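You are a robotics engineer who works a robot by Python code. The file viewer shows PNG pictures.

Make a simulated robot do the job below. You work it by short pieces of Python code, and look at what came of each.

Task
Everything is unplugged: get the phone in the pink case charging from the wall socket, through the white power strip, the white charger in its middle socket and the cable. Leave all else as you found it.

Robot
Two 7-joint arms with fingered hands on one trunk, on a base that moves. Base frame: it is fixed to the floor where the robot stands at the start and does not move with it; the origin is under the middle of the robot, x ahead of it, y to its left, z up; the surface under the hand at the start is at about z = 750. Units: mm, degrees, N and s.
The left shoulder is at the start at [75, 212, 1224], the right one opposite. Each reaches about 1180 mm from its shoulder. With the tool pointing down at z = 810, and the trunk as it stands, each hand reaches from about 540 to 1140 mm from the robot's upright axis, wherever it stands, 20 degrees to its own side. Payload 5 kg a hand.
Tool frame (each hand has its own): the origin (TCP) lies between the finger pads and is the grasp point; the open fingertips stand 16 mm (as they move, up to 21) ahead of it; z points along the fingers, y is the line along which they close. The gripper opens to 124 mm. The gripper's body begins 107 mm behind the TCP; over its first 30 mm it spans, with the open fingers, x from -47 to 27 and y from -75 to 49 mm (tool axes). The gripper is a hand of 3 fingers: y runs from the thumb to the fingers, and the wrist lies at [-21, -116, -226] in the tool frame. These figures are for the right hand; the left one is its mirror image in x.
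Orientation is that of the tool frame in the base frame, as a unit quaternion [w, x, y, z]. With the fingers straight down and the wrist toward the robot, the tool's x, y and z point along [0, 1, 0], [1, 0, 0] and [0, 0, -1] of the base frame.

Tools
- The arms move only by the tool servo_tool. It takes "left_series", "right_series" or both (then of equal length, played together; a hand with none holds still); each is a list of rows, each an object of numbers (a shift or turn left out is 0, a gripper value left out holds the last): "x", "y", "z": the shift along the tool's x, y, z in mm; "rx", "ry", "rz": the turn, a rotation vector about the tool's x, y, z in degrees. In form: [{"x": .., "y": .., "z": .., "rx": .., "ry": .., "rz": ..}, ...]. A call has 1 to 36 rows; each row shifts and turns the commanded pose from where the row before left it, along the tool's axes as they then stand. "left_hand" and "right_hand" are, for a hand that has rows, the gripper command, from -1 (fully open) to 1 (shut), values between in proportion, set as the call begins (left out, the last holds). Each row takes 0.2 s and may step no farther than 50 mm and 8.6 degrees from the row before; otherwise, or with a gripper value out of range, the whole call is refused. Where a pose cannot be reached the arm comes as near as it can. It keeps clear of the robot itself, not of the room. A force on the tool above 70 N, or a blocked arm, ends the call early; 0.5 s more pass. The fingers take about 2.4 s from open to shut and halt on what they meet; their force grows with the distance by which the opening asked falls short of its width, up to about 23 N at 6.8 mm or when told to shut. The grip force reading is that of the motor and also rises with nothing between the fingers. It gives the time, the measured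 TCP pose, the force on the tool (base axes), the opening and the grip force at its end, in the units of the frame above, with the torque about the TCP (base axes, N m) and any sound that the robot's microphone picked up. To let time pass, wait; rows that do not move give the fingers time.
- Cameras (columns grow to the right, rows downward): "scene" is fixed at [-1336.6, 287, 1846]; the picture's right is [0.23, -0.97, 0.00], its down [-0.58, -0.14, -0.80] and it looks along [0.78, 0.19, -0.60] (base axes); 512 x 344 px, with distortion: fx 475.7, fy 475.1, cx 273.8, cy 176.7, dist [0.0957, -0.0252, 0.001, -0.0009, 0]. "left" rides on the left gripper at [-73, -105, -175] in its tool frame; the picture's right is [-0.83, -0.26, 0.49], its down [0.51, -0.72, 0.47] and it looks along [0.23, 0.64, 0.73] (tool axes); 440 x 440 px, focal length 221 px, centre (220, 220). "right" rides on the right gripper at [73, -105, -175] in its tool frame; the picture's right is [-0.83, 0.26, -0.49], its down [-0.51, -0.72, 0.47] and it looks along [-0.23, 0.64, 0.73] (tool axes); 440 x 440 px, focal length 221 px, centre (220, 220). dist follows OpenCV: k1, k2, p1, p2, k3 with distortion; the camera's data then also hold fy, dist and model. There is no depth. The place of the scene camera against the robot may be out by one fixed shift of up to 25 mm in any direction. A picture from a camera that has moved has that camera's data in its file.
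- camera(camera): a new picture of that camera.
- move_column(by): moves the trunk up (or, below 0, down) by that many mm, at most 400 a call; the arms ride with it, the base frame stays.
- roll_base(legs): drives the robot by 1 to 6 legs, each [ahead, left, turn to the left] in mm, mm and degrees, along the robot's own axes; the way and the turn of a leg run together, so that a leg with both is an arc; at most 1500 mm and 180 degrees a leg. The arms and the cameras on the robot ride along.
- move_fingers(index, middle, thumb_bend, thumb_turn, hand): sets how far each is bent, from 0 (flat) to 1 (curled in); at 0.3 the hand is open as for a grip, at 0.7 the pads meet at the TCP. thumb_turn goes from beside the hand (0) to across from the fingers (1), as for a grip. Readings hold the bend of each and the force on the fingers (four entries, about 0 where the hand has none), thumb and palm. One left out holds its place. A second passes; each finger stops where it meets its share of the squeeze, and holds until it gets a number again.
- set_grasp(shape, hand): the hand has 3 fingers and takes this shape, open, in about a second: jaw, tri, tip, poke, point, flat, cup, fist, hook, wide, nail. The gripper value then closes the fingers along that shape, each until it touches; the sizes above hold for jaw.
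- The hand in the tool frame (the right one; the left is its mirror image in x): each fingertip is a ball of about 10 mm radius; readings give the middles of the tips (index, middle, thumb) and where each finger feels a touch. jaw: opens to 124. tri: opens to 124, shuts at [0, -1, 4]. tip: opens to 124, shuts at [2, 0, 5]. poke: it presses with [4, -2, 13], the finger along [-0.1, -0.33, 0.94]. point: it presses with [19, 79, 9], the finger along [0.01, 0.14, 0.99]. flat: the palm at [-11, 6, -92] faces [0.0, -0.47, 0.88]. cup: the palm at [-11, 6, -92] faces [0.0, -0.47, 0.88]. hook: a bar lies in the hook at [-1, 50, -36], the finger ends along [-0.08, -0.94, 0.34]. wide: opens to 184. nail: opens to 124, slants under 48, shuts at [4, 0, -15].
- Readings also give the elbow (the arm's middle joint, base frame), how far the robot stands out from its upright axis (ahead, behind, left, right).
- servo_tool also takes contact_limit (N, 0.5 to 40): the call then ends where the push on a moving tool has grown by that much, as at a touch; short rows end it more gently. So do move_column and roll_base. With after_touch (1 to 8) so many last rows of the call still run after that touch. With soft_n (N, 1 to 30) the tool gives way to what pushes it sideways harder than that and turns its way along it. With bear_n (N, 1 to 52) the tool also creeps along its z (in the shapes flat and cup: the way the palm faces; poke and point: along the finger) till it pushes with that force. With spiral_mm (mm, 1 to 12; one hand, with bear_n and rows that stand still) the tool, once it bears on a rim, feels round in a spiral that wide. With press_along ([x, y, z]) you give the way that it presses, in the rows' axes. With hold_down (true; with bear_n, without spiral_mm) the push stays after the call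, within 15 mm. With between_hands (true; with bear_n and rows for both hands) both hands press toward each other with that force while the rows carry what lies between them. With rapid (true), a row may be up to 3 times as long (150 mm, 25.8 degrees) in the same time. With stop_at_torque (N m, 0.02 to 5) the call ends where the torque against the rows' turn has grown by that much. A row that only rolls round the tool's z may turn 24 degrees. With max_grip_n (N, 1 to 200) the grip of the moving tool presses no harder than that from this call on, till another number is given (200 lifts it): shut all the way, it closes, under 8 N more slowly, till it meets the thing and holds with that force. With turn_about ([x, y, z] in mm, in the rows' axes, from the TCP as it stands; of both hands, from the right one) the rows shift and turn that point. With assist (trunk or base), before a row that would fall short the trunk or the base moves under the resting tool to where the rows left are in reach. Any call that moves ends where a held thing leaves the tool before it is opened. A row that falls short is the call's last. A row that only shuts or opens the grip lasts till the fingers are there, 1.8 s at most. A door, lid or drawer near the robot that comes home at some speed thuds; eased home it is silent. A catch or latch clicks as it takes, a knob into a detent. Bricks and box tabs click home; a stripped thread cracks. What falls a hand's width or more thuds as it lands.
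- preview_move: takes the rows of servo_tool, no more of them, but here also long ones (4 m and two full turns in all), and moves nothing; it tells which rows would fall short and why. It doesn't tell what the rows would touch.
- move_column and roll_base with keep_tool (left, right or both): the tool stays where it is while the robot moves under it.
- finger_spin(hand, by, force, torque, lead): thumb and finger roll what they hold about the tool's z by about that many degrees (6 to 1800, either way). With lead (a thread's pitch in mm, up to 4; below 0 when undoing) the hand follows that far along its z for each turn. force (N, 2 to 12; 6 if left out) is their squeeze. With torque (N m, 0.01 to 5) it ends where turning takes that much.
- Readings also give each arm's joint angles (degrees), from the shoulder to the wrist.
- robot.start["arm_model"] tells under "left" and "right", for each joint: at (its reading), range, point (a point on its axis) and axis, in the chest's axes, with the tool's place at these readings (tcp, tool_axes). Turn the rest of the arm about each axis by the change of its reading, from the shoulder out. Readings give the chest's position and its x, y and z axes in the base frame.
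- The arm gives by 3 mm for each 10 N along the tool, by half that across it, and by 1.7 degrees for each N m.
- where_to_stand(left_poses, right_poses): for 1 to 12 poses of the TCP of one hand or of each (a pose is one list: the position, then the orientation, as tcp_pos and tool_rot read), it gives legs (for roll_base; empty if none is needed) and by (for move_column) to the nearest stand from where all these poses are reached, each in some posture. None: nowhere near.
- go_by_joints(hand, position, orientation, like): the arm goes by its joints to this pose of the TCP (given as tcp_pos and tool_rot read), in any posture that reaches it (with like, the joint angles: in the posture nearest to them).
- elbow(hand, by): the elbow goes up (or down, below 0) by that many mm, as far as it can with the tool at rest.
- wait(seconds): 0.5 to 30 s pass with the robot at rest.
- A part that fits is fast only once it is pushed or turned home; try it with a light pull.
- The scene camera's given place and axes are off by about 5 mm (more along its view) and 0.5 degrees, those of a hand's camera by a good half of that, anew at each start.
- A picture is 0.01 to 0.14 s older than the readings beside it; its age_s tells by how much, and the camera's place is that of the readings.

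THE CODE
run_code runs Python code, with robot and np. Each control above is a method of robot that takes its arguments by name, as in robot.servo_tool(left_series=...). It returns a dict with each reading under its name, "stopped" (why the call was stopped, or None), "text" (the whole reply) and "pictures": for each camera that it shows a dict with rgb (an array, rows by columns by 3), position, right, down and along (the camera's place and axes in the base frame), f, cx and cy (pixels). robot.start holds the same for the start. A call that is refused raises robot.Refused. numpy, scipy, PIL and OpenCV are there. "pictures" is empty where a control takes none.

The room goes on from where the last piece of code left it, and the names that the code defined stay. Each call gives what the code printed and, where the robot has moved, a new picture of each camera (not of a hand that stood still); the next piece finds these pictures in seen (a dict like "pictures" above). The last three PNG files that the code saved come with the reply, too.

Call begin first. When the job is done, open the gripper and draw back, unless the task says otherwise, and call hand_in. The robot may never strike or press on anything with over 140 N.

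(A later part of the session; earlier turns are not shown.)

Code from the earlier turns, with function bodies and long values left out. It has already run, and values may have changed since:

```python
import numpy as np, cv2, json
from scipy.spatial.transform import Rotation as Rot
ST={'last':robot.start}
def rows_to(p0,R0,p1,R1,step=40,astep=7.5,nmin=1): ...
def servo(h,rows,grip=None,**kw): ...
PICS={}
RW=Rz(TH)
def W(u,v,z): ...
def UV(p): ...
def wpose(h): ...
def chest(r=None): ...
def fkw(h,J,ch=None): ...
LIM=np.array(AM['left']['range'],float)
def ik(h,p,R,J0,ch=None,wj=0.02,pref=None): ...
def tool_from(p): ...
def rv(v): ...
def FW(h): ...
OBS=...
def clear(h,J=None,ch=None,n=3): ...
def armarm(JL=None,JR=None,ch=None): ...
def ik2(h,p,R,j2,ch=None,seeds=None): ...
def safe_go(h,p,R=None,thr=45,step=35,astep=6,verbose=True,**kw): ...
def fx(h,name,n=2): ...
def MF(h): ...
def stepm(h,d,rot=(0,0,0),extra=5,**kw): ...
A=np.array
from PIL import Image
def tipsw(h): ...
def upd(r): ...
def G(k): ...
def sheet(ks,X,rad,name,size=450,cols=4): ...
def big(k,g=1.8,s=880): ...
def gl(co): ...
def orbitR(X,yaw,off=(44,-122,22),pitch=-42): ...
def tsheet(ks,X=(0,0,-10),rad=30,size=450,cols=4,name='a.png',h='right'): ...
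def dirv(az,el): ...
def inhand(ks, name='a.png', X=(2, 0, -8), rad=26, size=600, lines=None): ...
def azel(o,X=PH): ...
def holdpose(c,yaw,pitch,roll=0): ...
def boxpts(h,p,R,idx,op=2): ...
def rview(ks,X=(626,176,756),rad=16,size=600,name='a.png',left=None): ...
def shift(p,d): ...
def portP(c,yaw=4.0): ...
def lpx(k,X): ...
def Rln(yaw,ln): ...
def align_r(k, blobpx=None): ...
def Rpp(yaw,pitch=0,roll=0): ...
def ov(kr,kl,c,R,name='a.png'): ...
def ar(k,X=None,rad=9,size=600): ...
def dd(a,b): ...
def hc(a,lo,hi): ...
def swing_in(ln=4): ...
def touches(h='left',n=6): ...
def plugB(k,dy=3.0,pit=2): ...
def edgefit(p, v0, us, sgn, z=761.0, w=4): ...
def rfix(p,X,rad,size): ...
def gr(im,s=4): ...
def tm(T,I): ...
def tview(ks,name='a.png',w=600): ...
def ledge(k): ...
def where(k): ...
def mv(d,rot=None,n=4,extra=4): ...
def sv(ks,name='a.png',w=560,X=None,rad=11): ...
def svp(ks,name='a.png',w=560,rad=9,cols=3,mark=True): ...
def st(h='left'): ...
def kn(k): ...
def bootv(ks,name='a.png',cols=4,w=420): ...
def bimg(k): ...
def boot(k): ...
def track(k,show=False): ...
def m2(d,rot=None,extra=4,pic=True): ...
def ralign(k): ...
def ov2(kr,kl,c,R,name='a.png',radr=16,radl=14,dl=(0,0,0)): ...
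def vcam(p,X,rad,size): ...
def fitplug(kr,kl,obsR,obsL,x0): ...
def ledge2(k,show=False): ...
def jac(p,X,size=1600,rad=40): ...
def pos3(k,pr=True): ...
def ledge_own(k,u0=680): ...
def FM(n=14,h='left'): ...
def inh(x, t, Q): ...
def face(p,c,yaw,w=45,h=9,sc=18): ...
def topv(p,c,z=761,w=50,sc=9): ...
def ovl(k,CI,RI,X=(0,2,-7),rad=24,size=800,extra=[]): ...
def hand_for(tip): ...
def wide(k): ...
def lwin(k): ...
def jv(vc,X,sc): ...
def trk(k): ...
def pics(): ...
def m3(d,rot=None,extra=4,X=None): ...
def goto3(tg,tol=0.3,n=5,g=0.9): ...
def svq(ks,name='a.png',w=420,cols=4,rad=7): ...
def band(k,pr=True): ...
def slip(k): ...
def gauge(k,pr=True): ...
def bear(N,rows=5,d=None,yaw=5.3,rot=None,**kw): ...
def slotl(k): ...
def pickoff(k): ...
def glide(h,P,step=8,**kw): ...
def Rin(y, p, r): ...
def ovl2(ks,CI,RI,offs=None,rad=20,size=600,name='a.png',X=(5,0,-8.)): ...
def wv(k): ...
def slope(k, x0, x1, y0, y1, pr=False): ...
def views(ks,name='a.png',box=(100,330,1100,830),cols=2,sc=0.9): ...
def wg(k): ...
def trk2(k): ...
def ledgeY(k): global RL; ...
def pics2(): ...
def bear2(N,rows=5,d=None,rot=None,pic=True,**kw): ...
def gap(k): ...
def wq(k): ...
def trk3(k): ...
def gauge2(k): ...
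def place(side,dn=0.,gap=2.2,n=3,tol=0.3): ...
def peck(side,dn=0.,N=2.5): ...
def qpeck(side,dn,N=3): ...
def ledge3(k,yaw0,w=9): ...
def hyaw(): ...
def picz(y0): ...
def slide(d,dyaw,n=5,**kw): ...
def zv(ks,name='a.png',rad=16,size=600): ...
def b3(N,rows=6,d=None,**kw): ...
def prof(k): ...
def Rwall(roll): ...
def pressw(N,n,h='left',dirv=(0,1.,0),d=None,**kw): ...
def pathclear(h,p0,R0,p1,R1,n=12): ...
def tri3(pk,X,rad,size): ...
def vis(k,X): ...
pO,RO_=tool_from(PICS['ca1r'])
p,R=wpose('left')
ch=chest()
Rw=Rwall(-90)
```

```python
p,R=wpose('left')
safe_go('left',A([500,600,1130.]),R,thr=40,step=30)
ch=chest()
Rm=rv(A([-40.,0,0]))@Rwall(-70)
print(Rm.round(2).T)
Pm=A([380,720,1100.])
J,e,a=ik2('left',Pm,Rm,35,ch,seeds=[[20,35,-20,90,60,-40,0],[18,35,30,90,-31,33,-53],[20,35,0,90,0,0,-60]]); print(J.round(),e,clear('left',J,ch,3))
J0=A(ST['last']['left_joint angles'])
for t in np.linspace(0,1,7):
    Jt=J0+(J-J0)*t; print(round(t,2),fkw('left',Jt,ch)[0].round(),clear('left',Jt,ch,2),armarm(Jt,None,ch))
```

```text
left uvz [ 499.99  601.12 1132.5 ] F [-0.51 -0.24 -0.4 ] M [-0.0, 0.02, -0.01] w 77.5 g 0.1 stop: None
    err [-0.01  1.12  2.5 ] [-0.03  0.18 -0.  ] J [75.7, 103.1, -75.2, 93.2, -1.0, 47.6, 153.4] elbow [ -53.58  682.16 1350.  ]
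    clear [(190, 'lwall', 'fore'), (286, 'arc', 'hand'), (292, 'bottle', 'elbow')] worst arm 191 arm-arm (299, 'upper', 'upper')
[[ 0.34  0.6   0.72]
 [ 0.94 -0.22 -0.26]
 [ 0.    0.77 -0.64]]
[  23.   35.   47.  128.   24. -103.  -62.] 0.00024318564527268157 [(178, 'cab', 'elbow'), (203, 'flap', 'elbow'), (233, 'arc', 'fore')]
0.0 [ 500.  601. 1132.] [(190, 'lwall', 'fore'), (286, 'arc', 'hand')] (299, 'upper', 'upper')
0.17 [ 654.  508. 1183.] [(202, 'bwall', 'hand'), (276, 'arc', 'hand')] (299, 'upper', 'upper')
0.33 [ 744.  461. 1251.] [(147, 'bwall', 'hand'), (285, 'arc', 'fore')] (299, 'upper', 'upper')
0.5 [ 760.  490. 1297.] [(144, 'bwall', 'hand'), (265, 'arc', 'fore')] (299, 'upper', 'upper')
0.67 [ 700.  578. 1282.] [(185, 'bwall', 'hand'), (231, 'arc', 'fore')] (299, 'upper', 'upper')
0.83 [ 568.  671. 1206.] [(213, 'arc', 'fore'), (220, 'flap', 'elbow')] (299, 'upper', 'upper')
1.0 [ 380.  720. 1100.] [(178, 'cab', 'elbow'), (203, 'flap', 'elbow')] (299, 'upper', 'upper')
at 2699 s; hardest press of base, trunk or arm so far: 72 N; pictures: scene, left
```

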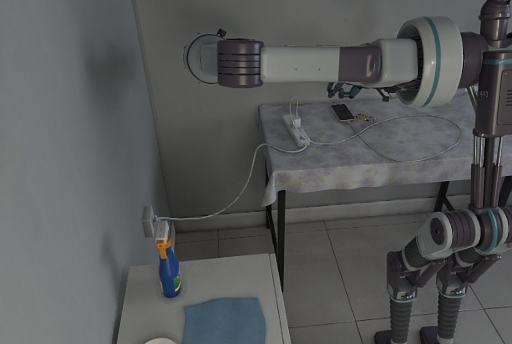

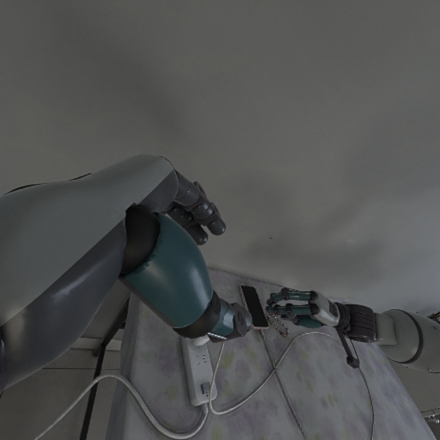

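```python
Rd=rv(A([-90.,0,0]))@Rwall(-90); print(Rd.round(2).T)
way=[(A([480,620,1020.]),Rd),(A([330,800,960.]),rv(A([-45.,0,0]))@Rwall(-90)),(A([215,860,820.]),rv(A([-15.,0,0]))@Rwall(-90)),(A([190,900,700.]),Rwall(-90))]
p,R=wpose('left'); J=A(ST['last']['left_joint angles']); allrows=[]
for P_,R_ in way:
    rvv=Rot.from_matrix(R.T@R_).as_rotvec()
    for t in np.linspace(0,1,9)[1:]:
        J,e,a=ik('left',p+(P_-p)*t,R@Rot.from_rotvec(rvv*t).as_matrix(),J,ch)
        if t in(0.5,1): print(round(e,1),J.round().tolist(),clear('left',J,ch,2))
    allrows+=rows_to(p,R,P_,R_,120,25); p,R=P_,R_
r=robot.preview_move(left_series=allrows); print(r['text'][:700])
```

```text
[[ 0.  1.  0.]
 [ 1. -0. -0.]
 [ 0.  0. -1.]]
0.0 [63.0, 107.0, -61.0, 101.0, -35.0, 36.0, 162.0] [(243, 'lwall', 'fore'), (265, 'arc', 'hand')]
0.0 [14.0, 127.0, -36.0, 113.0, -52.0, 4.0, 171.0] [(207, 'arc', 'hand'), (309, 'charger', 'hand')]
0.0 [-6.0, 143.0, -47.0, 119.0, -42.0, -28.0, 159.0] [(206, 'arc', 'cam'), (284, 'mains3', 'hand')]
0.0 [-21.0, 143.0, -52.0, 120.0, -27.0, -54.0, 141.0] [(219, 'arc', 'cam'), (231, 'mains3', 'hand')]
0.0 [-36.0, 132.0, -44.0, 117.0, -17.0, -75.0, 125.0] [(143, 'mains3', 'hand'), (162, 'flap', 'cam')]
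0.0 [-54.0, 119.0, -28.0, 107.0, -14.0, -91.0, 111.0] [(85, 'mains3', 'hand'), (127, 'flap', 'hand')]
10.2 [-65.0, 97.0, -0.0, 98.0, -30.0, -87.0, 88.0] [(66, 'mains3', 'hand'), (99, 'mains2', 'hand')]
60.6 [-65.0, 94.0, 0.0, 95.0, -32.0, -82.0, 86.0] [(80, 'mains3', 'hand'), (97, 'mains2', 'hand')]
every row is in reach
left fingertips at the last pose, as now bent (base frame): [[-89.0, 931.0, 688.0], [-88.0, 932.0, 712.0], [-179.0, 897.0, 697.0]]
at 2699 s; hardest press of base, trunk or arm so far: 72 N; pictures: scene
```

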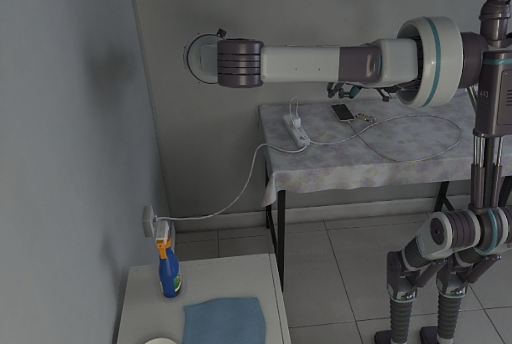

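```python
for P_,R_ in way[:2]:
    ok=safe_go('left',P_,R_,thr=60,step=35,astep=7)
    if not ok: break
```

```text
left uvz [ 481.18  619.1  1019.7 ] F [ 0.19 -0.07  0.7 ] M [-0.03, 0.04, 0.03] w 77.4 g 0.1 stop: None
    err [ 1.18 -0.9  -0.3 ] [-0.16  0.03 -0.36] J [14.3, 126.0, -35.9, 113.1, -55.5, 4.7, 173.6] elbow [  61.48  609.71 1563.2 ]
    clear [(205, 'arc', 'hand'), (306, 'charger', 'hand'), (317, 'mains3', 'hand')] worst arm 203 arm-arm (299, 'upper', 'upper')
left uvz [329.34 800.93 956.4 ] F [0.56 0.65 0.  ] M [-0.01, 0.0, 0.0] w 77.9 g 0.1 stop: None
    err [-0.66  0.93 -3.6 ] [ 0.15 -0.29  0.03] J [-9.2, 134.1, -51.6, 120.0, -23.7, -49.4, 124.9] elbow [ 172.19  574.62 1569.1 ]
    clear [(216, 'arc', 'cam'), (226, 'mains3', 'hand'), (257, 'flap', 'cam')] worst arm 257 arm-arm (299, 'upper', 'upper')
at 2707 s; hardest press of base, trunk or arm so far: 72 N; pictures: scene, left
```

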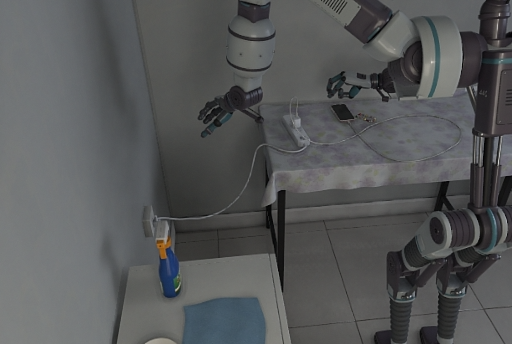

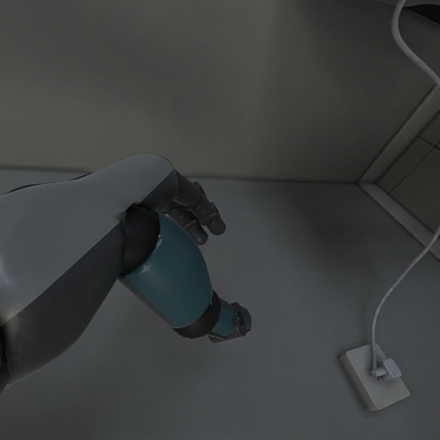

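```python
for i in range(3):
    r=upd(robot.elbow(hand='left',by=-130)); print(r['left_joint angles'],UV(r['left_elbow']),clear('left'),r['stopped'])
```

```text
[61.0, 115.0, -83.4, 120.0, 1.3, -39.5, 60.5] [-105.77  657.72 1437.5 ] [(217, 'arc', 'cam'), (228, 'mains3', 'hand'), (258, 'flap', 'cam')] None
[105.2, 117.4, -110.8, 119.9, 14.7, -42.6, 29.1] [-191.72  647.22 1311.5 ] [(217, 'arc', 'cam'), (228, 'mains3', 'hand'), (248, 'bottle', 'fore')] None
[133.1, 125.3, -122.6, 120.4, 23.3, -48.4, 5.4] [-220.75  616.51 1185.9 ] [(201, 'bottle', 'elbow'), (216, 'arc', 'cam'), (228, 'mains3', 'hand')] None
at 2716 s; hardest press of base, trunk or arm so far: 72 N; pictures: scene
```

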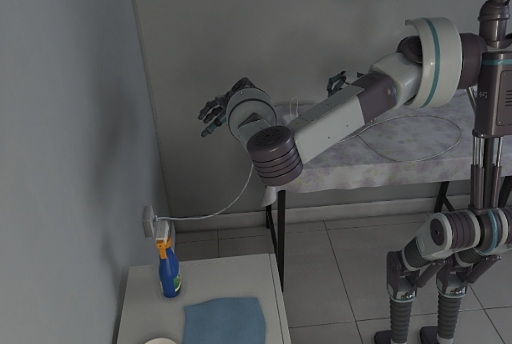

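```python
ch=chest(); p,R=wpose('left'); J0=A(ST['last']['left_joint angles'])
J1,e,a=ik('left',p,R,[-40,55,50,120,23,-48,5],ch); print(J1.round(),e)
for t in np.linspace(0,1,9):
    Jt=J0+(J1-J0)*t; print(round(t,2),fkw('left',Jt,ch)[0].round(),clear('left',Jt,ch,2),armarm(Jt,None,ch))
def gbj(h,P,R,like):
    q=Rot.from_matrix(RW@R).as_quat(); 
    r=upd(robot.go_by_joints(hand=h,position=[float(x) for x in W(*P)],orientation=[float(q[3]),float(q[0]),float(q[1]),float(q[2])],like=[float(x) for x in like]))
    print(wpose(h)[0],r[h+'_joint angles'],r['stopped'],clear(h)); return r
```

```text
[-43.  53.  56. 121.  24. -50.   1.] 0.0008036158053971277
0.0 [332. 799. 957.] [(201, 'bottle', 'elbow'), (216, 'arc', 'cam')] (299, 'upper', 'upper')
0.12 [ 388.  822. 1075.] [(233, 'bottle', 'elbow'), (253, 'arc', 'cam')] (299, 'upper', 'upper')
0.25 [ 489.  766. 1131.] [(238, 'arc', 'cam'), (277, 'bottle', 'elbow')] (299, 'upper', 'upper')
0.38 [ 578.  670. 1122.] [(197, 'arc', 'cam'), (266, 'bwall', 'hand')] (299, 'upper', 'upper')
0.5 [ 624.  583. 1078.] [(152, 'arc', 'cam'), (229, 'bwall', 'hand')] (278, 'hand', 'hand')
0.62 [ 625.  546. 1025.] [(112, 'arc', 'cam'), (211, 'charger', 'hand')] (236, 'hand', 'hand')
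0.75 [580. 577. 973.] [(75, 'arc', 'cam'), (180, 'charger', 'hand')] (261, 'hand', 'hand')
0.88 [481. 672. 938.] [(89, 'arc', 'cam'), (176, 'bottle', 'elbow')] (299, 'upper', 'upper')
1.0 [329. 799. 956.] [(201, 'bottle', 'elbow'), (218, 'arc', 'cam')] (299, 'upper', 'upper')
at 2716 s; hardest press of base, trunk or arm so far: 72 N; pictures: none, as the robot has not moved
```

```python
print(fkw('left',[40,90,-30,100,20,-40,0],ch)[2][3].round())
for P_ in ([330,800,960],[400,800,1000],[420,850,1000],[350,880,950],[450,880,1050],[450,780,1050]):
    P_=A(P_,float)
    Ja,e,a=ik2('left',P_,R,91,ch,seeds=[[100,100,-90,110,20,-45,10]]); 
    Jb,e2,a2=ik2('left',P_,R,75,ch,seeds=[[0,75,10,110,20,-45,10]]); 
    dev=max(np.linalg.norm(fkw('left',Ja+(Jb-Ja)*t,ch)[0]-P_) for t in np.linspace(0,1,9))
    print(P_,Ja.round(),round(e,1),Jb.round(),round(e2,1),round(dev),clear('left',Jb,ch,2))
```

```text
[  40.  687. 1291.]
[330. 800. 960.] [ 73. 116. -90. 121.   6. -39.  51.] 0.3 [-65.  60.  66. 121.  19. -44.  20.] 0.2 340 [(219, 'arc', 'cam'), (227, 'bottle', 'elbow')]
[ 400.  800. 1000.] [ 87. 111. -90. 117.  22. -45.  32.] 0.2 [-65.  67.  71. 117.  26. -49.  18.] 0.1 274 [(199, 'arc', 'cam'), (219, 'bottle', 'elbow')]
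[ 420.  850. 1000.] [ 89. 108. -90. 109.  26. -40.  26.] 0.2 [-65.  70.  72. 109.  30. -44.  14.] 0.1 259 [(221, 'bottle', 'elbow'), (223, 'lwall', 'hand')]
[350. 880. 950.] [ 74. 112. -90. 108.   9. -31.  48.] 0.2 [-65.  64.  66. 108.  24. -36.  16.] 0.1 325 [(193, 'lwall', 'hand'), (219, 'bottle', 'fore')]
[ 450.  880. 1050.] [ 98. 106. -90. 104.  38. -42.  11.] 0.2 [-65.  73.  78. 104.  38. -46.   5.] 0.0 236 [(193, 'lwall', 'hand'), (228, 'bottle', 'elbow')]
[ 450.  780. 1050.] [ 98. 107. -90. 117.  31. -53.  21.] 0.2 [-65.  73.  78. 117.  32. -56.  15.] 0.0 216 [(206, 'arc', 'cam'), (227, 'bottle', 'elbow')]
at 2716 s; hardest press of base, trunk or arm so far: 72 N; pictures: none, as the robot has not moved
```

```python
P_=A([560,690,1060.])
safe_go('left',P_,R,thr=60,step=35)
ch=chest(); J0=A(ST['last']['left_joint angles'])
for j1 in (-20,0,20,40):
    Jb,e2,a2=ik('left',P_,R,[j1,75,20-j1,110,30,-60,10],ch,wj=0.05)
    dev=max(np.linalg.norm(fkw('left',J0+(Jb-J0)*t,ch)[0]-P_) for t in np.linspace(0,1,9))
    print(Jb.round(),round(e2,1),round(dev),clear('left',Jb,ch,2))
```

```text
left uvz [ 561.78  685.79 1059.6 ] F [1.02 0.15 0.  ] M [0.0, 0.01, 0.02] w 77.9 g 0.0 stop: None
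    err [ 1.78 -4.21 -0.4 ] [-0.04  0.05  0.12] J [136.7, 90.8, -123.7, 114.7, 30.4, -67.3, 24.1] elbow [  29.64  686.74 1292.1 ]
    clear [(173, 'arc', 'cam'), (246, 'bwall', 'hand'), (283, 'charger', 'cam')] worst arm 182 arm-arm (299, 'upper', 'upper')
[-23.  88.  36. 115.  30. -67.  23.] 0.0 15 [(173, 'arc', 'cam'), (247, 'bwall', 'hand')]
[  0.  86.  15. 115.  30. -69.  21.] 0.0 29 [(173, 'arc', 'cam'), (247, 'bwall', 'hand')]
[ 13.  77.   9. 115.  27. -73.  11.] 0.0 82 [(173, 'arc', 'cam'), (247, 'bottle', 'elbow')]
[ 37.  92. -26. 115.  31. -65.  26.] 0.0 7 [(173, 'arc', 'cam'), (247, 'bwall', 'hand')]
at 2720 s; hardest press of base, trunk or arm so far: 72 N; pictures: scene, left
```

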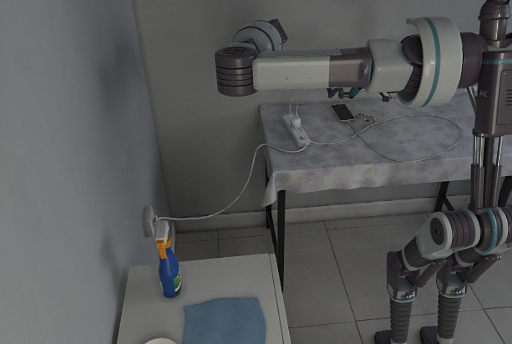

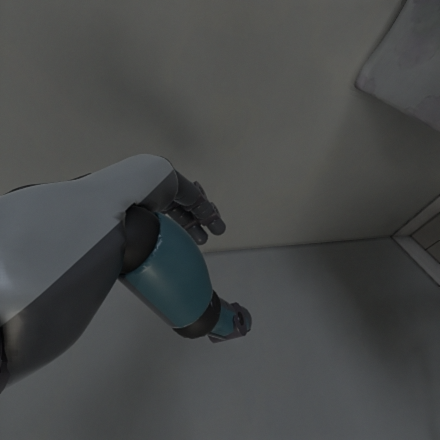

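```python
gbj('left',P_,R,[13,77,9,115,27,-73,11])
for Pw,R_ in way[1:3]:
    ok=safe_go('left',Pw,R_,thr=60,step=35,astep=7)
    if not ok: break
```

```text
[ 560.61  689.53 1060.8 ] [13.3, 75.9, 10.4, 115.0, 26.8, -73.7, 10.1] None [(172, 'arc', 'cam'), (243, 'bottle', 'elbow'), (248, 'bwall', 'hand')]
left uvz [328.5  799.54 960.3 ] F [-0.5   0.08  0.5 ] M [0.02, -0.02, 0.01] w 77.9 g 0.1 stop: None
    err [-1.5  -0.46  0.3 ] [-0.11  0.09  0.09] J [-21.7, 42.5, 52.6, 120.8, 28.3, -58.8, -20.0] elbow [-209.23  551.95 1040.6 ]
    clear [(160, 'cab', 'elbow'), (219, 'arc', 'cam'), (232, 'mains3', 'hand')] worst arm 160 arm-arm (299, 'upper', 'upper')
left uvz [215.66 860.18 821.9 ] F [-0.48 -0.14  0.4 ] M [-0.02, 0.01, -0.02] w 77.9 g 0.0 stop: None
    err [0.66 0.18 1.9 ] [0.23 0.06 0.22] J [-15.4, 17.0, 47.3, 107.8, -15.8, -20.8, -26.7] elbow [-246.5   374.83  922.5 ]
    clear [(83, 'mains3', 'hand'), (97, 'cab', 'fore'), (126, 'flap', 'cam')] worst arm 97 arm-arm (299, 'upper', 'upper')
at 2735 s; hardest press of base, trunk or arm so far: 72 N; pictures: scene, left
```

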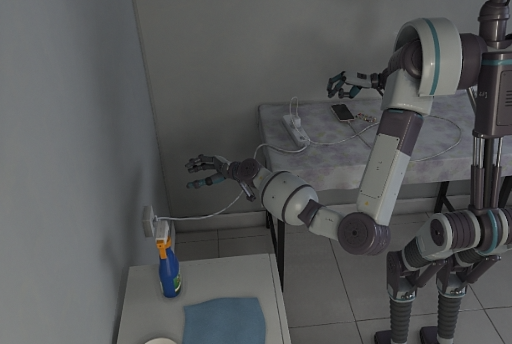

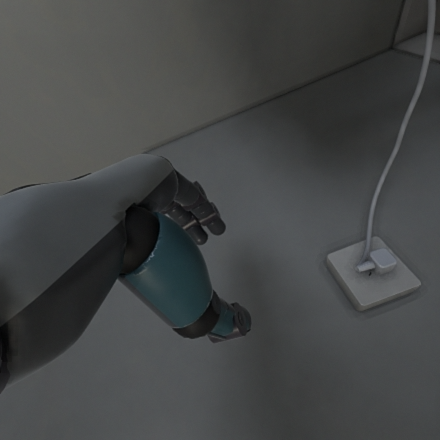

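```python
fx('left','cd0',2)
upd(robot.set_grasp(shape='tip',hand='left'))
servo('left',[{}]*6,grip=0.1); print(ST['last']['left_width'],ST['last']['left_fingertips'])
ok=safe_go('left',A([170,900,700.]),Rwall(-90),thr=40,step=25,astep=6)
fx('left','cd1',2)
ok=safe_go('left',A([175,915,630.]),Rwall(-90),thr=40,step=20,astep=6,contact_limit=4)
fx('left','cd2',2)
Image.fromarray(np.hstack([big('cd1',1.6),big('cd2',1.6)])).save('a.png')
```

```text
55.3 [[0.0, 37.2, 5.6], [12.9, -4.6, -56.7], [-0.2, -38.2, 3.5]]
left uvz [167.94 898.83 697.7 ] F [-0.05  0.44 -0.5 ] M [-0.01, -0.01, 0.04] w 55.2 g 0.0 stop: None
    err [-2.06 -1.17 -2.3 ] [ 0.18 -0.27 -0.25] J [5.4, 4.8, 63.6, 81.4, -33.4, 17.4, -41.0] elbow [-111.86  279.31  835.4 ]
    clear [(48, 'mains2', 'hand'), (96, 'mains3', 'hand'), (110, 'cab', 'fore')] worst arm 89 arm-arm (299, 'upper', 'upper')
left uvz [174.86 916.   631.9 ] F [-0.41  0.05  0.4 ] M [0.01, -0.0, -0.03] w 55.2 g 0.1 stop: None
    err [-0.14  1.    1.9 ] [-0.1   0.43 -0.18] J [11.4, 7.4, 67.1, 67.6, -33.4, 26.0, -47.2] elbow [-62.78 304.27 832.4 ]
    clear [(29, 'mains2', 'hand'), (90, 'mains3', 'hand'), (92, 'mains1', 'hand')] worst arm 118 arm-arm (299, 'upper', 'upper')
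at 2747 s; hardest press of base, trunk or arm so far: 72 N; pictures: scene, left, a.png
```

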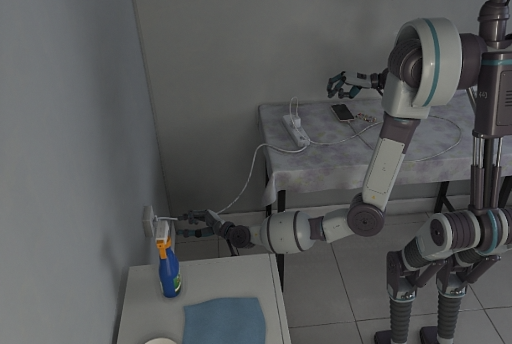

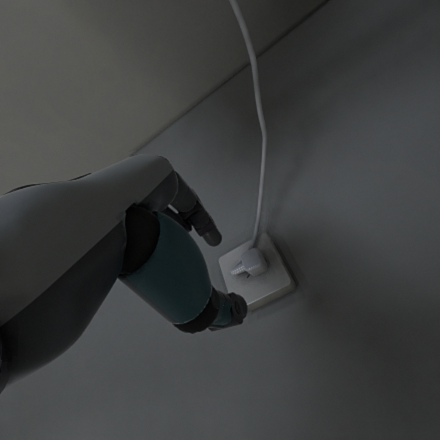

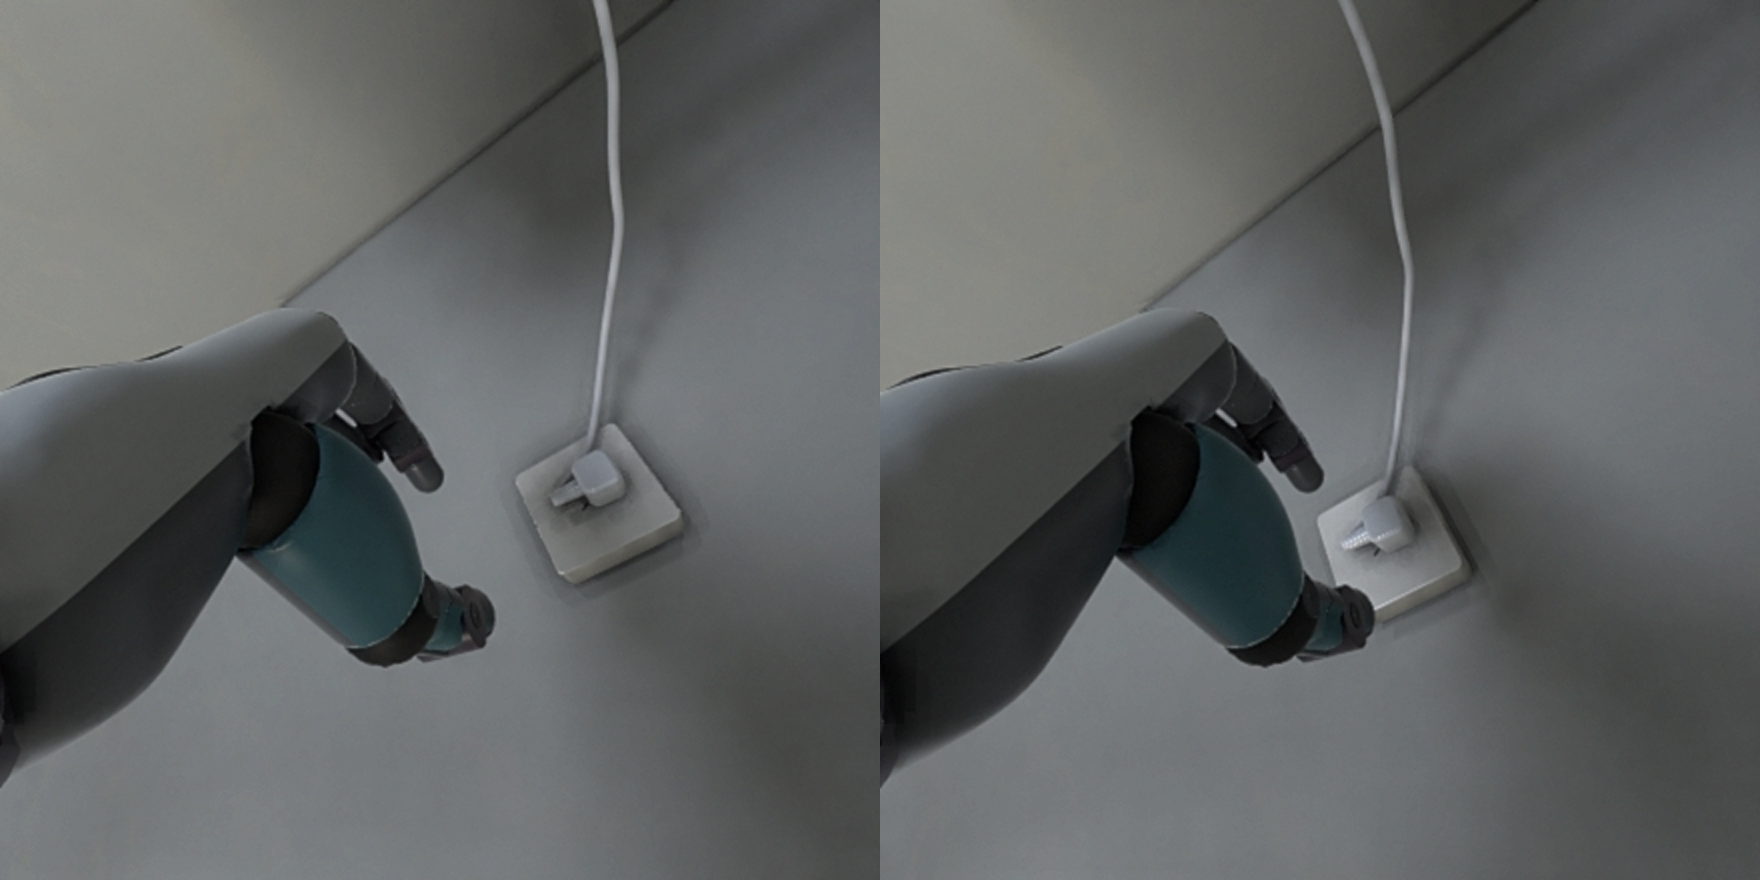

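```python
ok=safe_go('left',A([207.5,950,620.]),Rwall(-90),thr=40,step=12,astep=6,contact_limit=3)
fx('left','cd3',3)
sheet(['cd0','cd1','cd2','cd3'],(207.5,995,621.5),40,'a.png',size=800,cols=2)
print(tipsw('left'))
```

```text
left uvz [207.79 950.05 620.3 ] F [-0.28  0.1   0.1 ] M [-0.01, 0.0, 0.0] w 55.2 g 0.1 stop: None
    err [0.29 0.05 0.3 ] [-0.31 -0.12  0.4 ] J [16.6, 12.3, 68.2, 58.4, -33.2, 28.4, -50.5] elbow [-21.4  346.38 835.9 ]
    clear [(-3, 'mains2', 'hand'), (51, 'mains1', 'hand'), (67, 'mains3', 'hand')] worst arm 95 arm-arm (299, 'upper', 'upper')
[array([244.95, 955.91, 620.35]), array([203.56, 893.39, 633.5 ]), array([169.57, 953.29, 620.  ])]
at 2750 s; hardest press of base, trunk or arm so far: 72 N; pictures: scene, left, a.png
```

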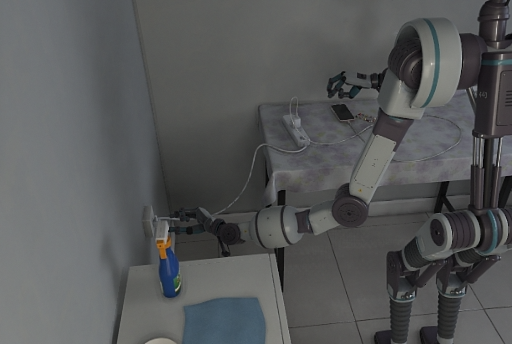

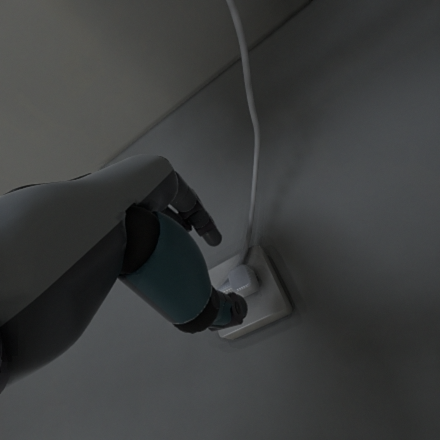

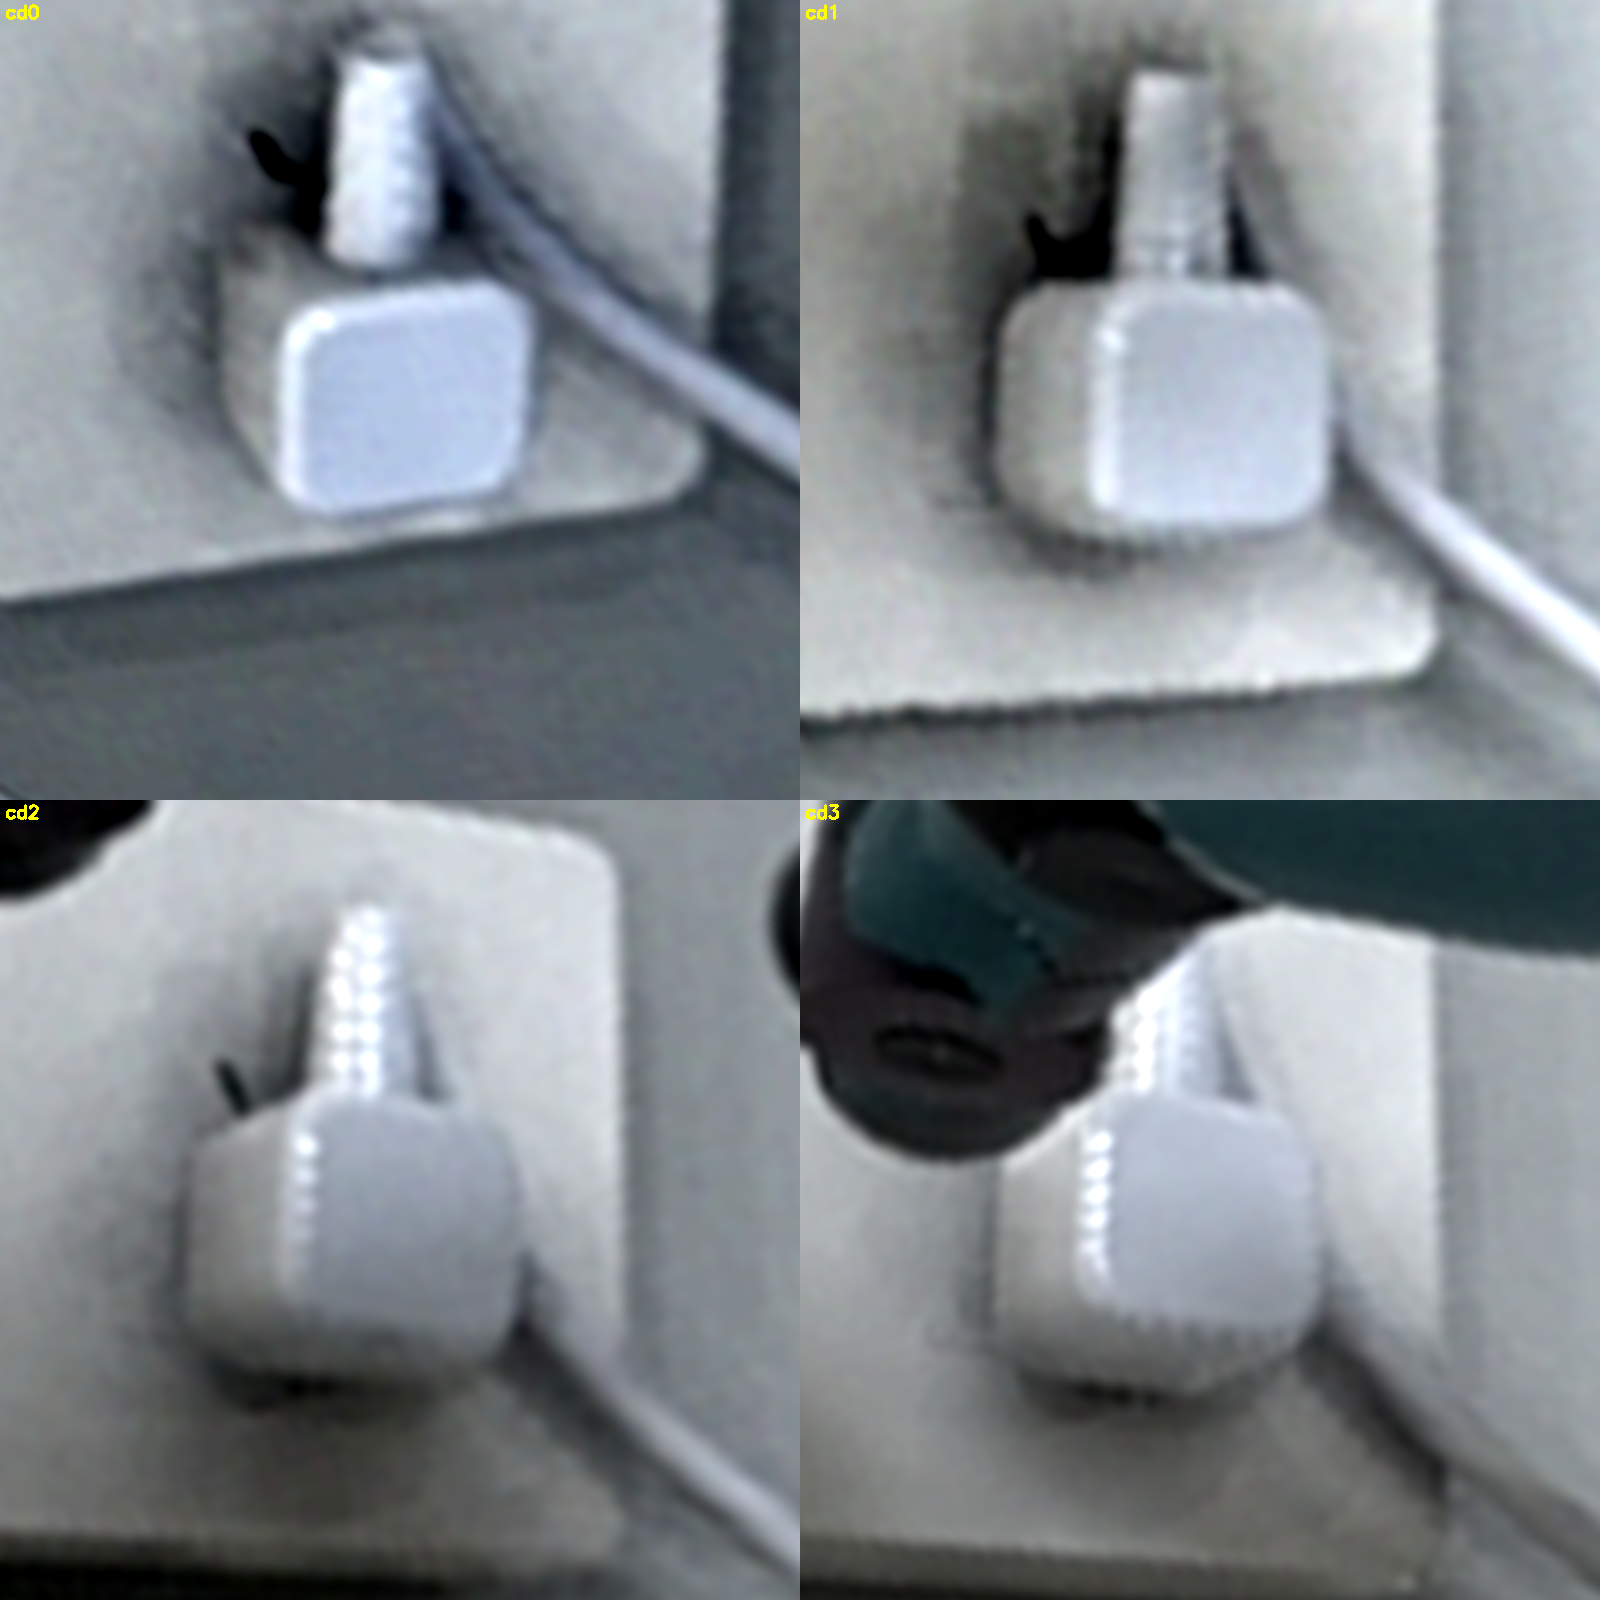

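```python
servo('left',[{}]*4,grip=0.3); print(ST['last']['left_width'])
glide('left',A([207.5,998,620.]),step=5,contact_limit=3)
fx('left','cd4',2); print(tipsw('left'),ST['last'].get('left_touch'))
sheet(['cd4'],(207.5,1000,621.5),50,'a.png',size=900,cols=1)
```

```text
42.6
left [207.39 998.32 619.1 ] [-0.09  0.02 -0.2 ] 42.4 
[array([ 238.95, 1004.44,  617.9 ]), array([204.68, 942.04, 632.57]), array([ 175.57, 1001.1 ,  619.28])] None
at 2755 s; hardest press of base, trunk or arm so far: 72 N; pictures: scene, left, a.png
```

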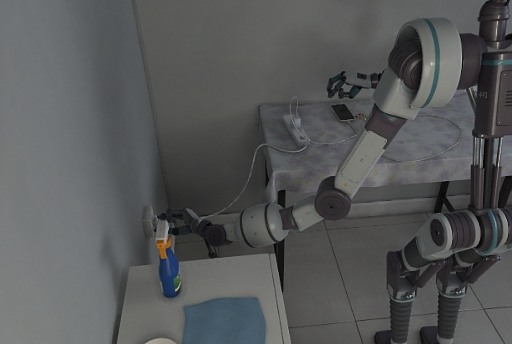

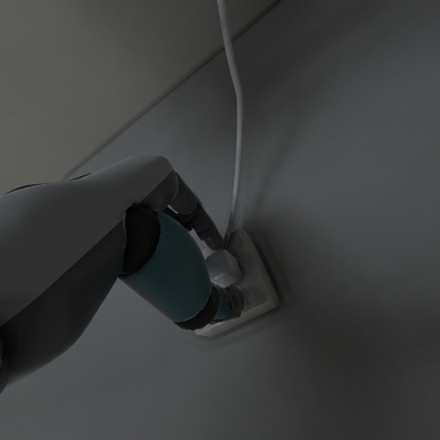

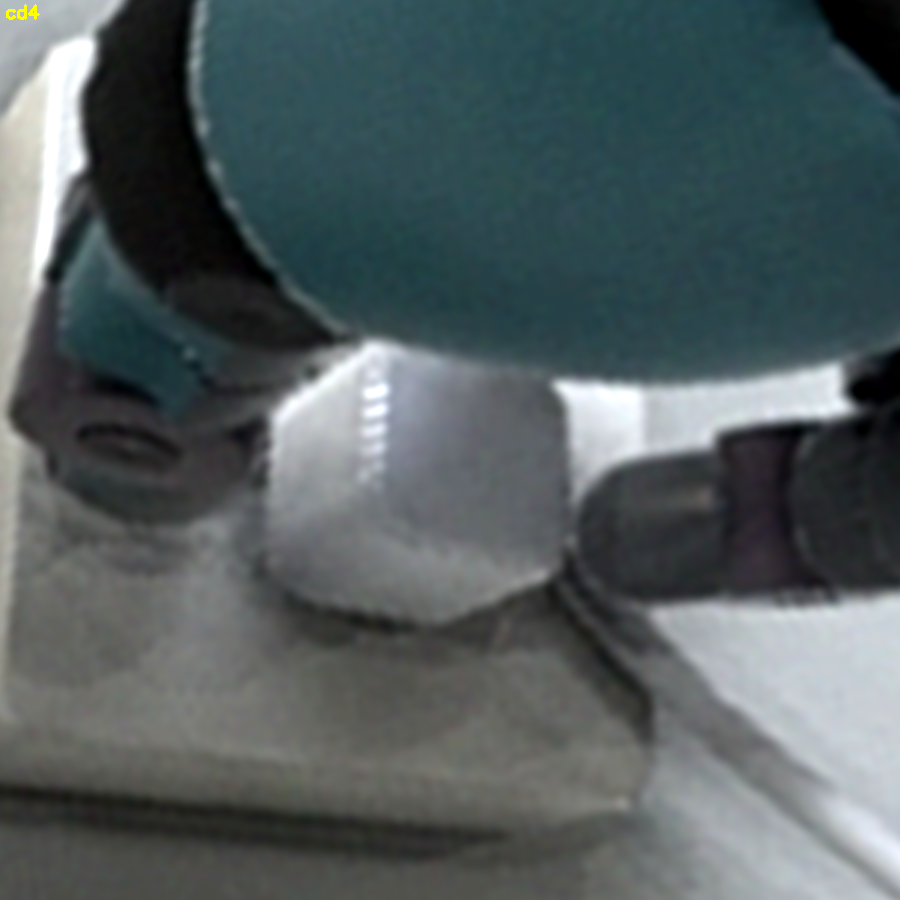

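```python
stepm('left',(0,0.5,2),extra=3)
r=servo('left',[{}]*10,grip=1.0,max_grip_n=200); print(r['left_width'],MF('left'),FW('left'),UV(r['left_moment']),r.get('left_touch'),r['left_fingertips'],r['left_finger forces'])
stepm('left',(0,0,0),extra=4)
fx('left','cd5',3); print(tipsw('left'))
sheet(['cd5'],(207.5,1000,621.5),50,'a.png',size=900,cols=1)
```

```text
[206.67 997.52 620.9 ] F [-0.32  0.12  0.1 ] M [0.02, 0.02, -0.01] 42.4  
20.1 [ 2.53 -0.37 -0.11] [ 2.49  0.67 -0.6 ] [-0.06  0.01 -0.16] [[-2.4, 15.3, 5.9], None, [-0.2, -13.0, 3.8]] [[-2.2, 20.7, 5.7], [11.8, -1.6, -72.0], [-0.3, -21.1, 3.3]] [17.7, 0.0, 0.0, 0.0, 20.9, 0.0]
[208.83 996.72 620.7 ] F [ 3.01 -0.05 -0.18] M [-0.05, 0.02, -0.18] 20.1  
[array([ 229.52, 1002.43,  618.49]), array([207.27, 924.76, 632.72]), array([ 187.72, 1000.01,  620.38])]
at 2760 s; hardest press of base, trunk or arm so far: 72 N; pictures: scene, left, a.png
```

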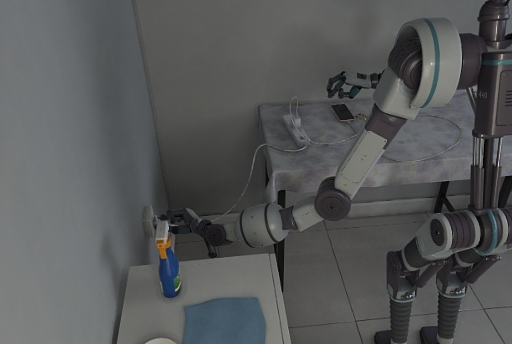

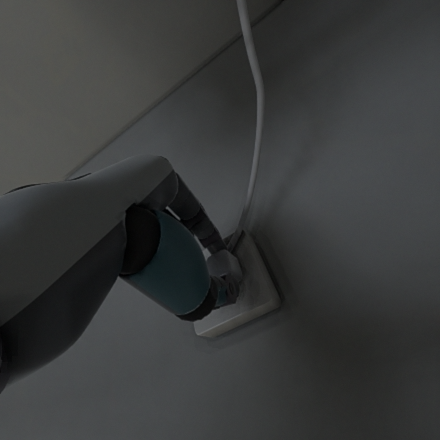

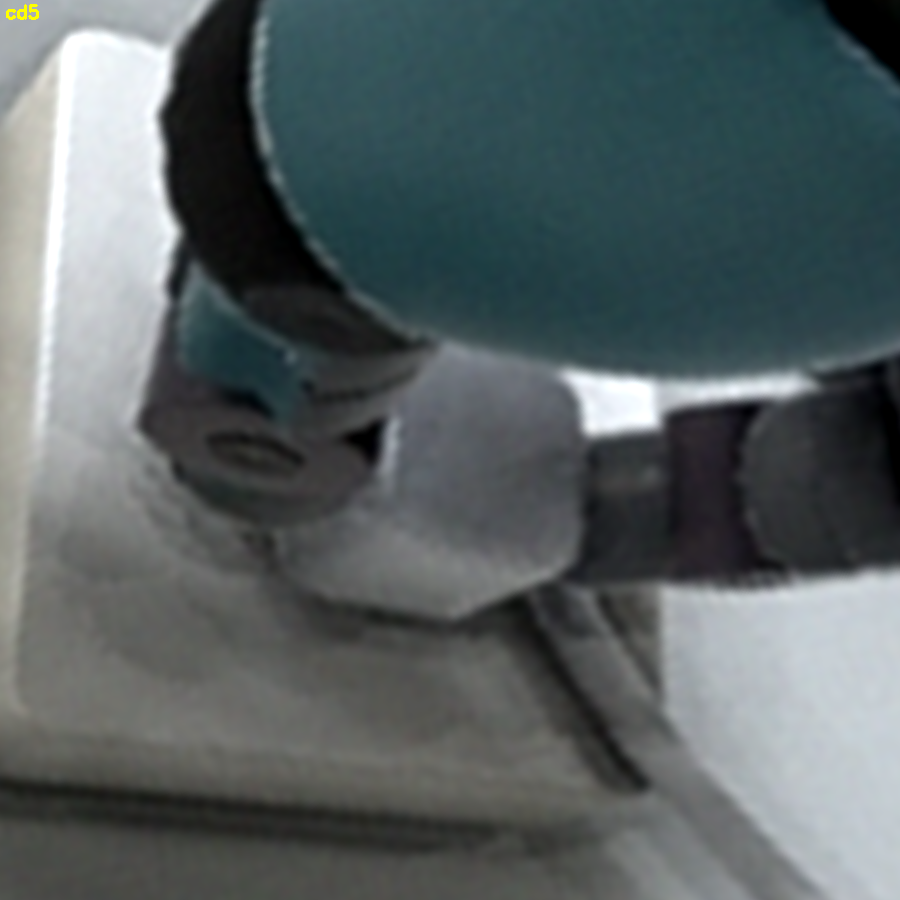

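```python
stepm('left',(1.0,0,0),extra=3)
for i in range(8):
    F=stepm('left',(0,-1.0,0),extra=3); print('   ',ST['last'].get('left_touch'),ST['last']['left_fingertips'][0],ST['last']['left_fingertips'][2])
    if abs(F[1])>14: break
fx('left','cd6',3)
sheet(['cd5','cd6'],(207.5,1000,621.5),50,'a.png',size=900,cols=2)
```

```text
[209.14 996.71 620.7 ] F [ 1.34 -2.34  0.35] M [-0.05, -0.0, -0.18] 20.1  
[209.88 997.82 620.  ] F [ 0.61 -0.63 -0.31] M [-0.08, 0.03, -0.14] 20.0  
    [[-1.8, 14.3, 5.3], None, [0.6, -13.5, 3.6]] [-2.2, 20.7, 5.7] [-0.3, -21.1, 3.3]
[209.94 997.7  620.2 ] F [ 0.76  1.7  -2.21] M [-0.07, 0.05, -0.13] 19.9  
    [[-2.1, 14.6, 5.5], None, [-0.7, -13.4, 2.8]] [-2.2, 20.7, 5.7] [-0.3, -21.1, 3.3]
[209.77 997.54 620.4 ] F [ 2.72  3.89 -3.75] M [-0.05, 0.02, -0.13] 19.9  
    [[-2.5, 13.3, 5.9], None, [-1.0, -13.8, 2.6]] [-2.2, 20.7, 5.7] [-0.3, -21.1, 3.3]
[208.46 998.03 620.7 ] F [ 2.36  6.17 -3.78] M [-0.07, 0.06, -0.12] 19.8  
    [[-2.5, 14.5, 6.1], None, [-1.3, -14.2, 2.5]] [-2.2, 20.7, 5.7] [-0.9, -20.5, 3.2]
[208.48 997.81 621.  ] F [ 2.68  8.19 -3.93] M [-0.02, 0.08, -0.09] 19.7  
    [[-1.7, 13.8, 5.9], None, [-1.2, -13.6, 2.2]] [-2.2, 20.7, 5.7] [-0.9, -20.5, 3.2]
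[208.51 997.59 621.2 ] F [ 2.67 10.36 -3.09] M [-0.05, 0.05, -0.13] 19.8  
    [[-1.3, 13.6, 5.7], None, [-0.6, -14.3, 3.4]] [-2.2, 20.7, 5.7] [-0.9, -20.5, 3.2]
[209.61 996.54 622.1 ] F [ 3.07 12.35 -3.49] M [-0.03, 0.04, -0.09] 19.7  
    [[-2.5, 14.2, 6.4], None, [-0.9, -13.6, 3.0]] [-2.2, 20.7, 5.7] [-0.9, -20.5, 3.2]
[209.61 996.54 622.1 ] F [ 3.21 12.47 -3.58] M [-0.06, 0.02, -0.11] 19.7  
    [[-1.6, 14.2, 5.8], None, [-1.7, -13.8, 3.9]] [-2.2, 20.7, 5.7] [-0.9, -20.5, 3.2]
at 2769 s; hardest press of base, trunk or arm so far: 72 N; pictures: scene, a.png
```

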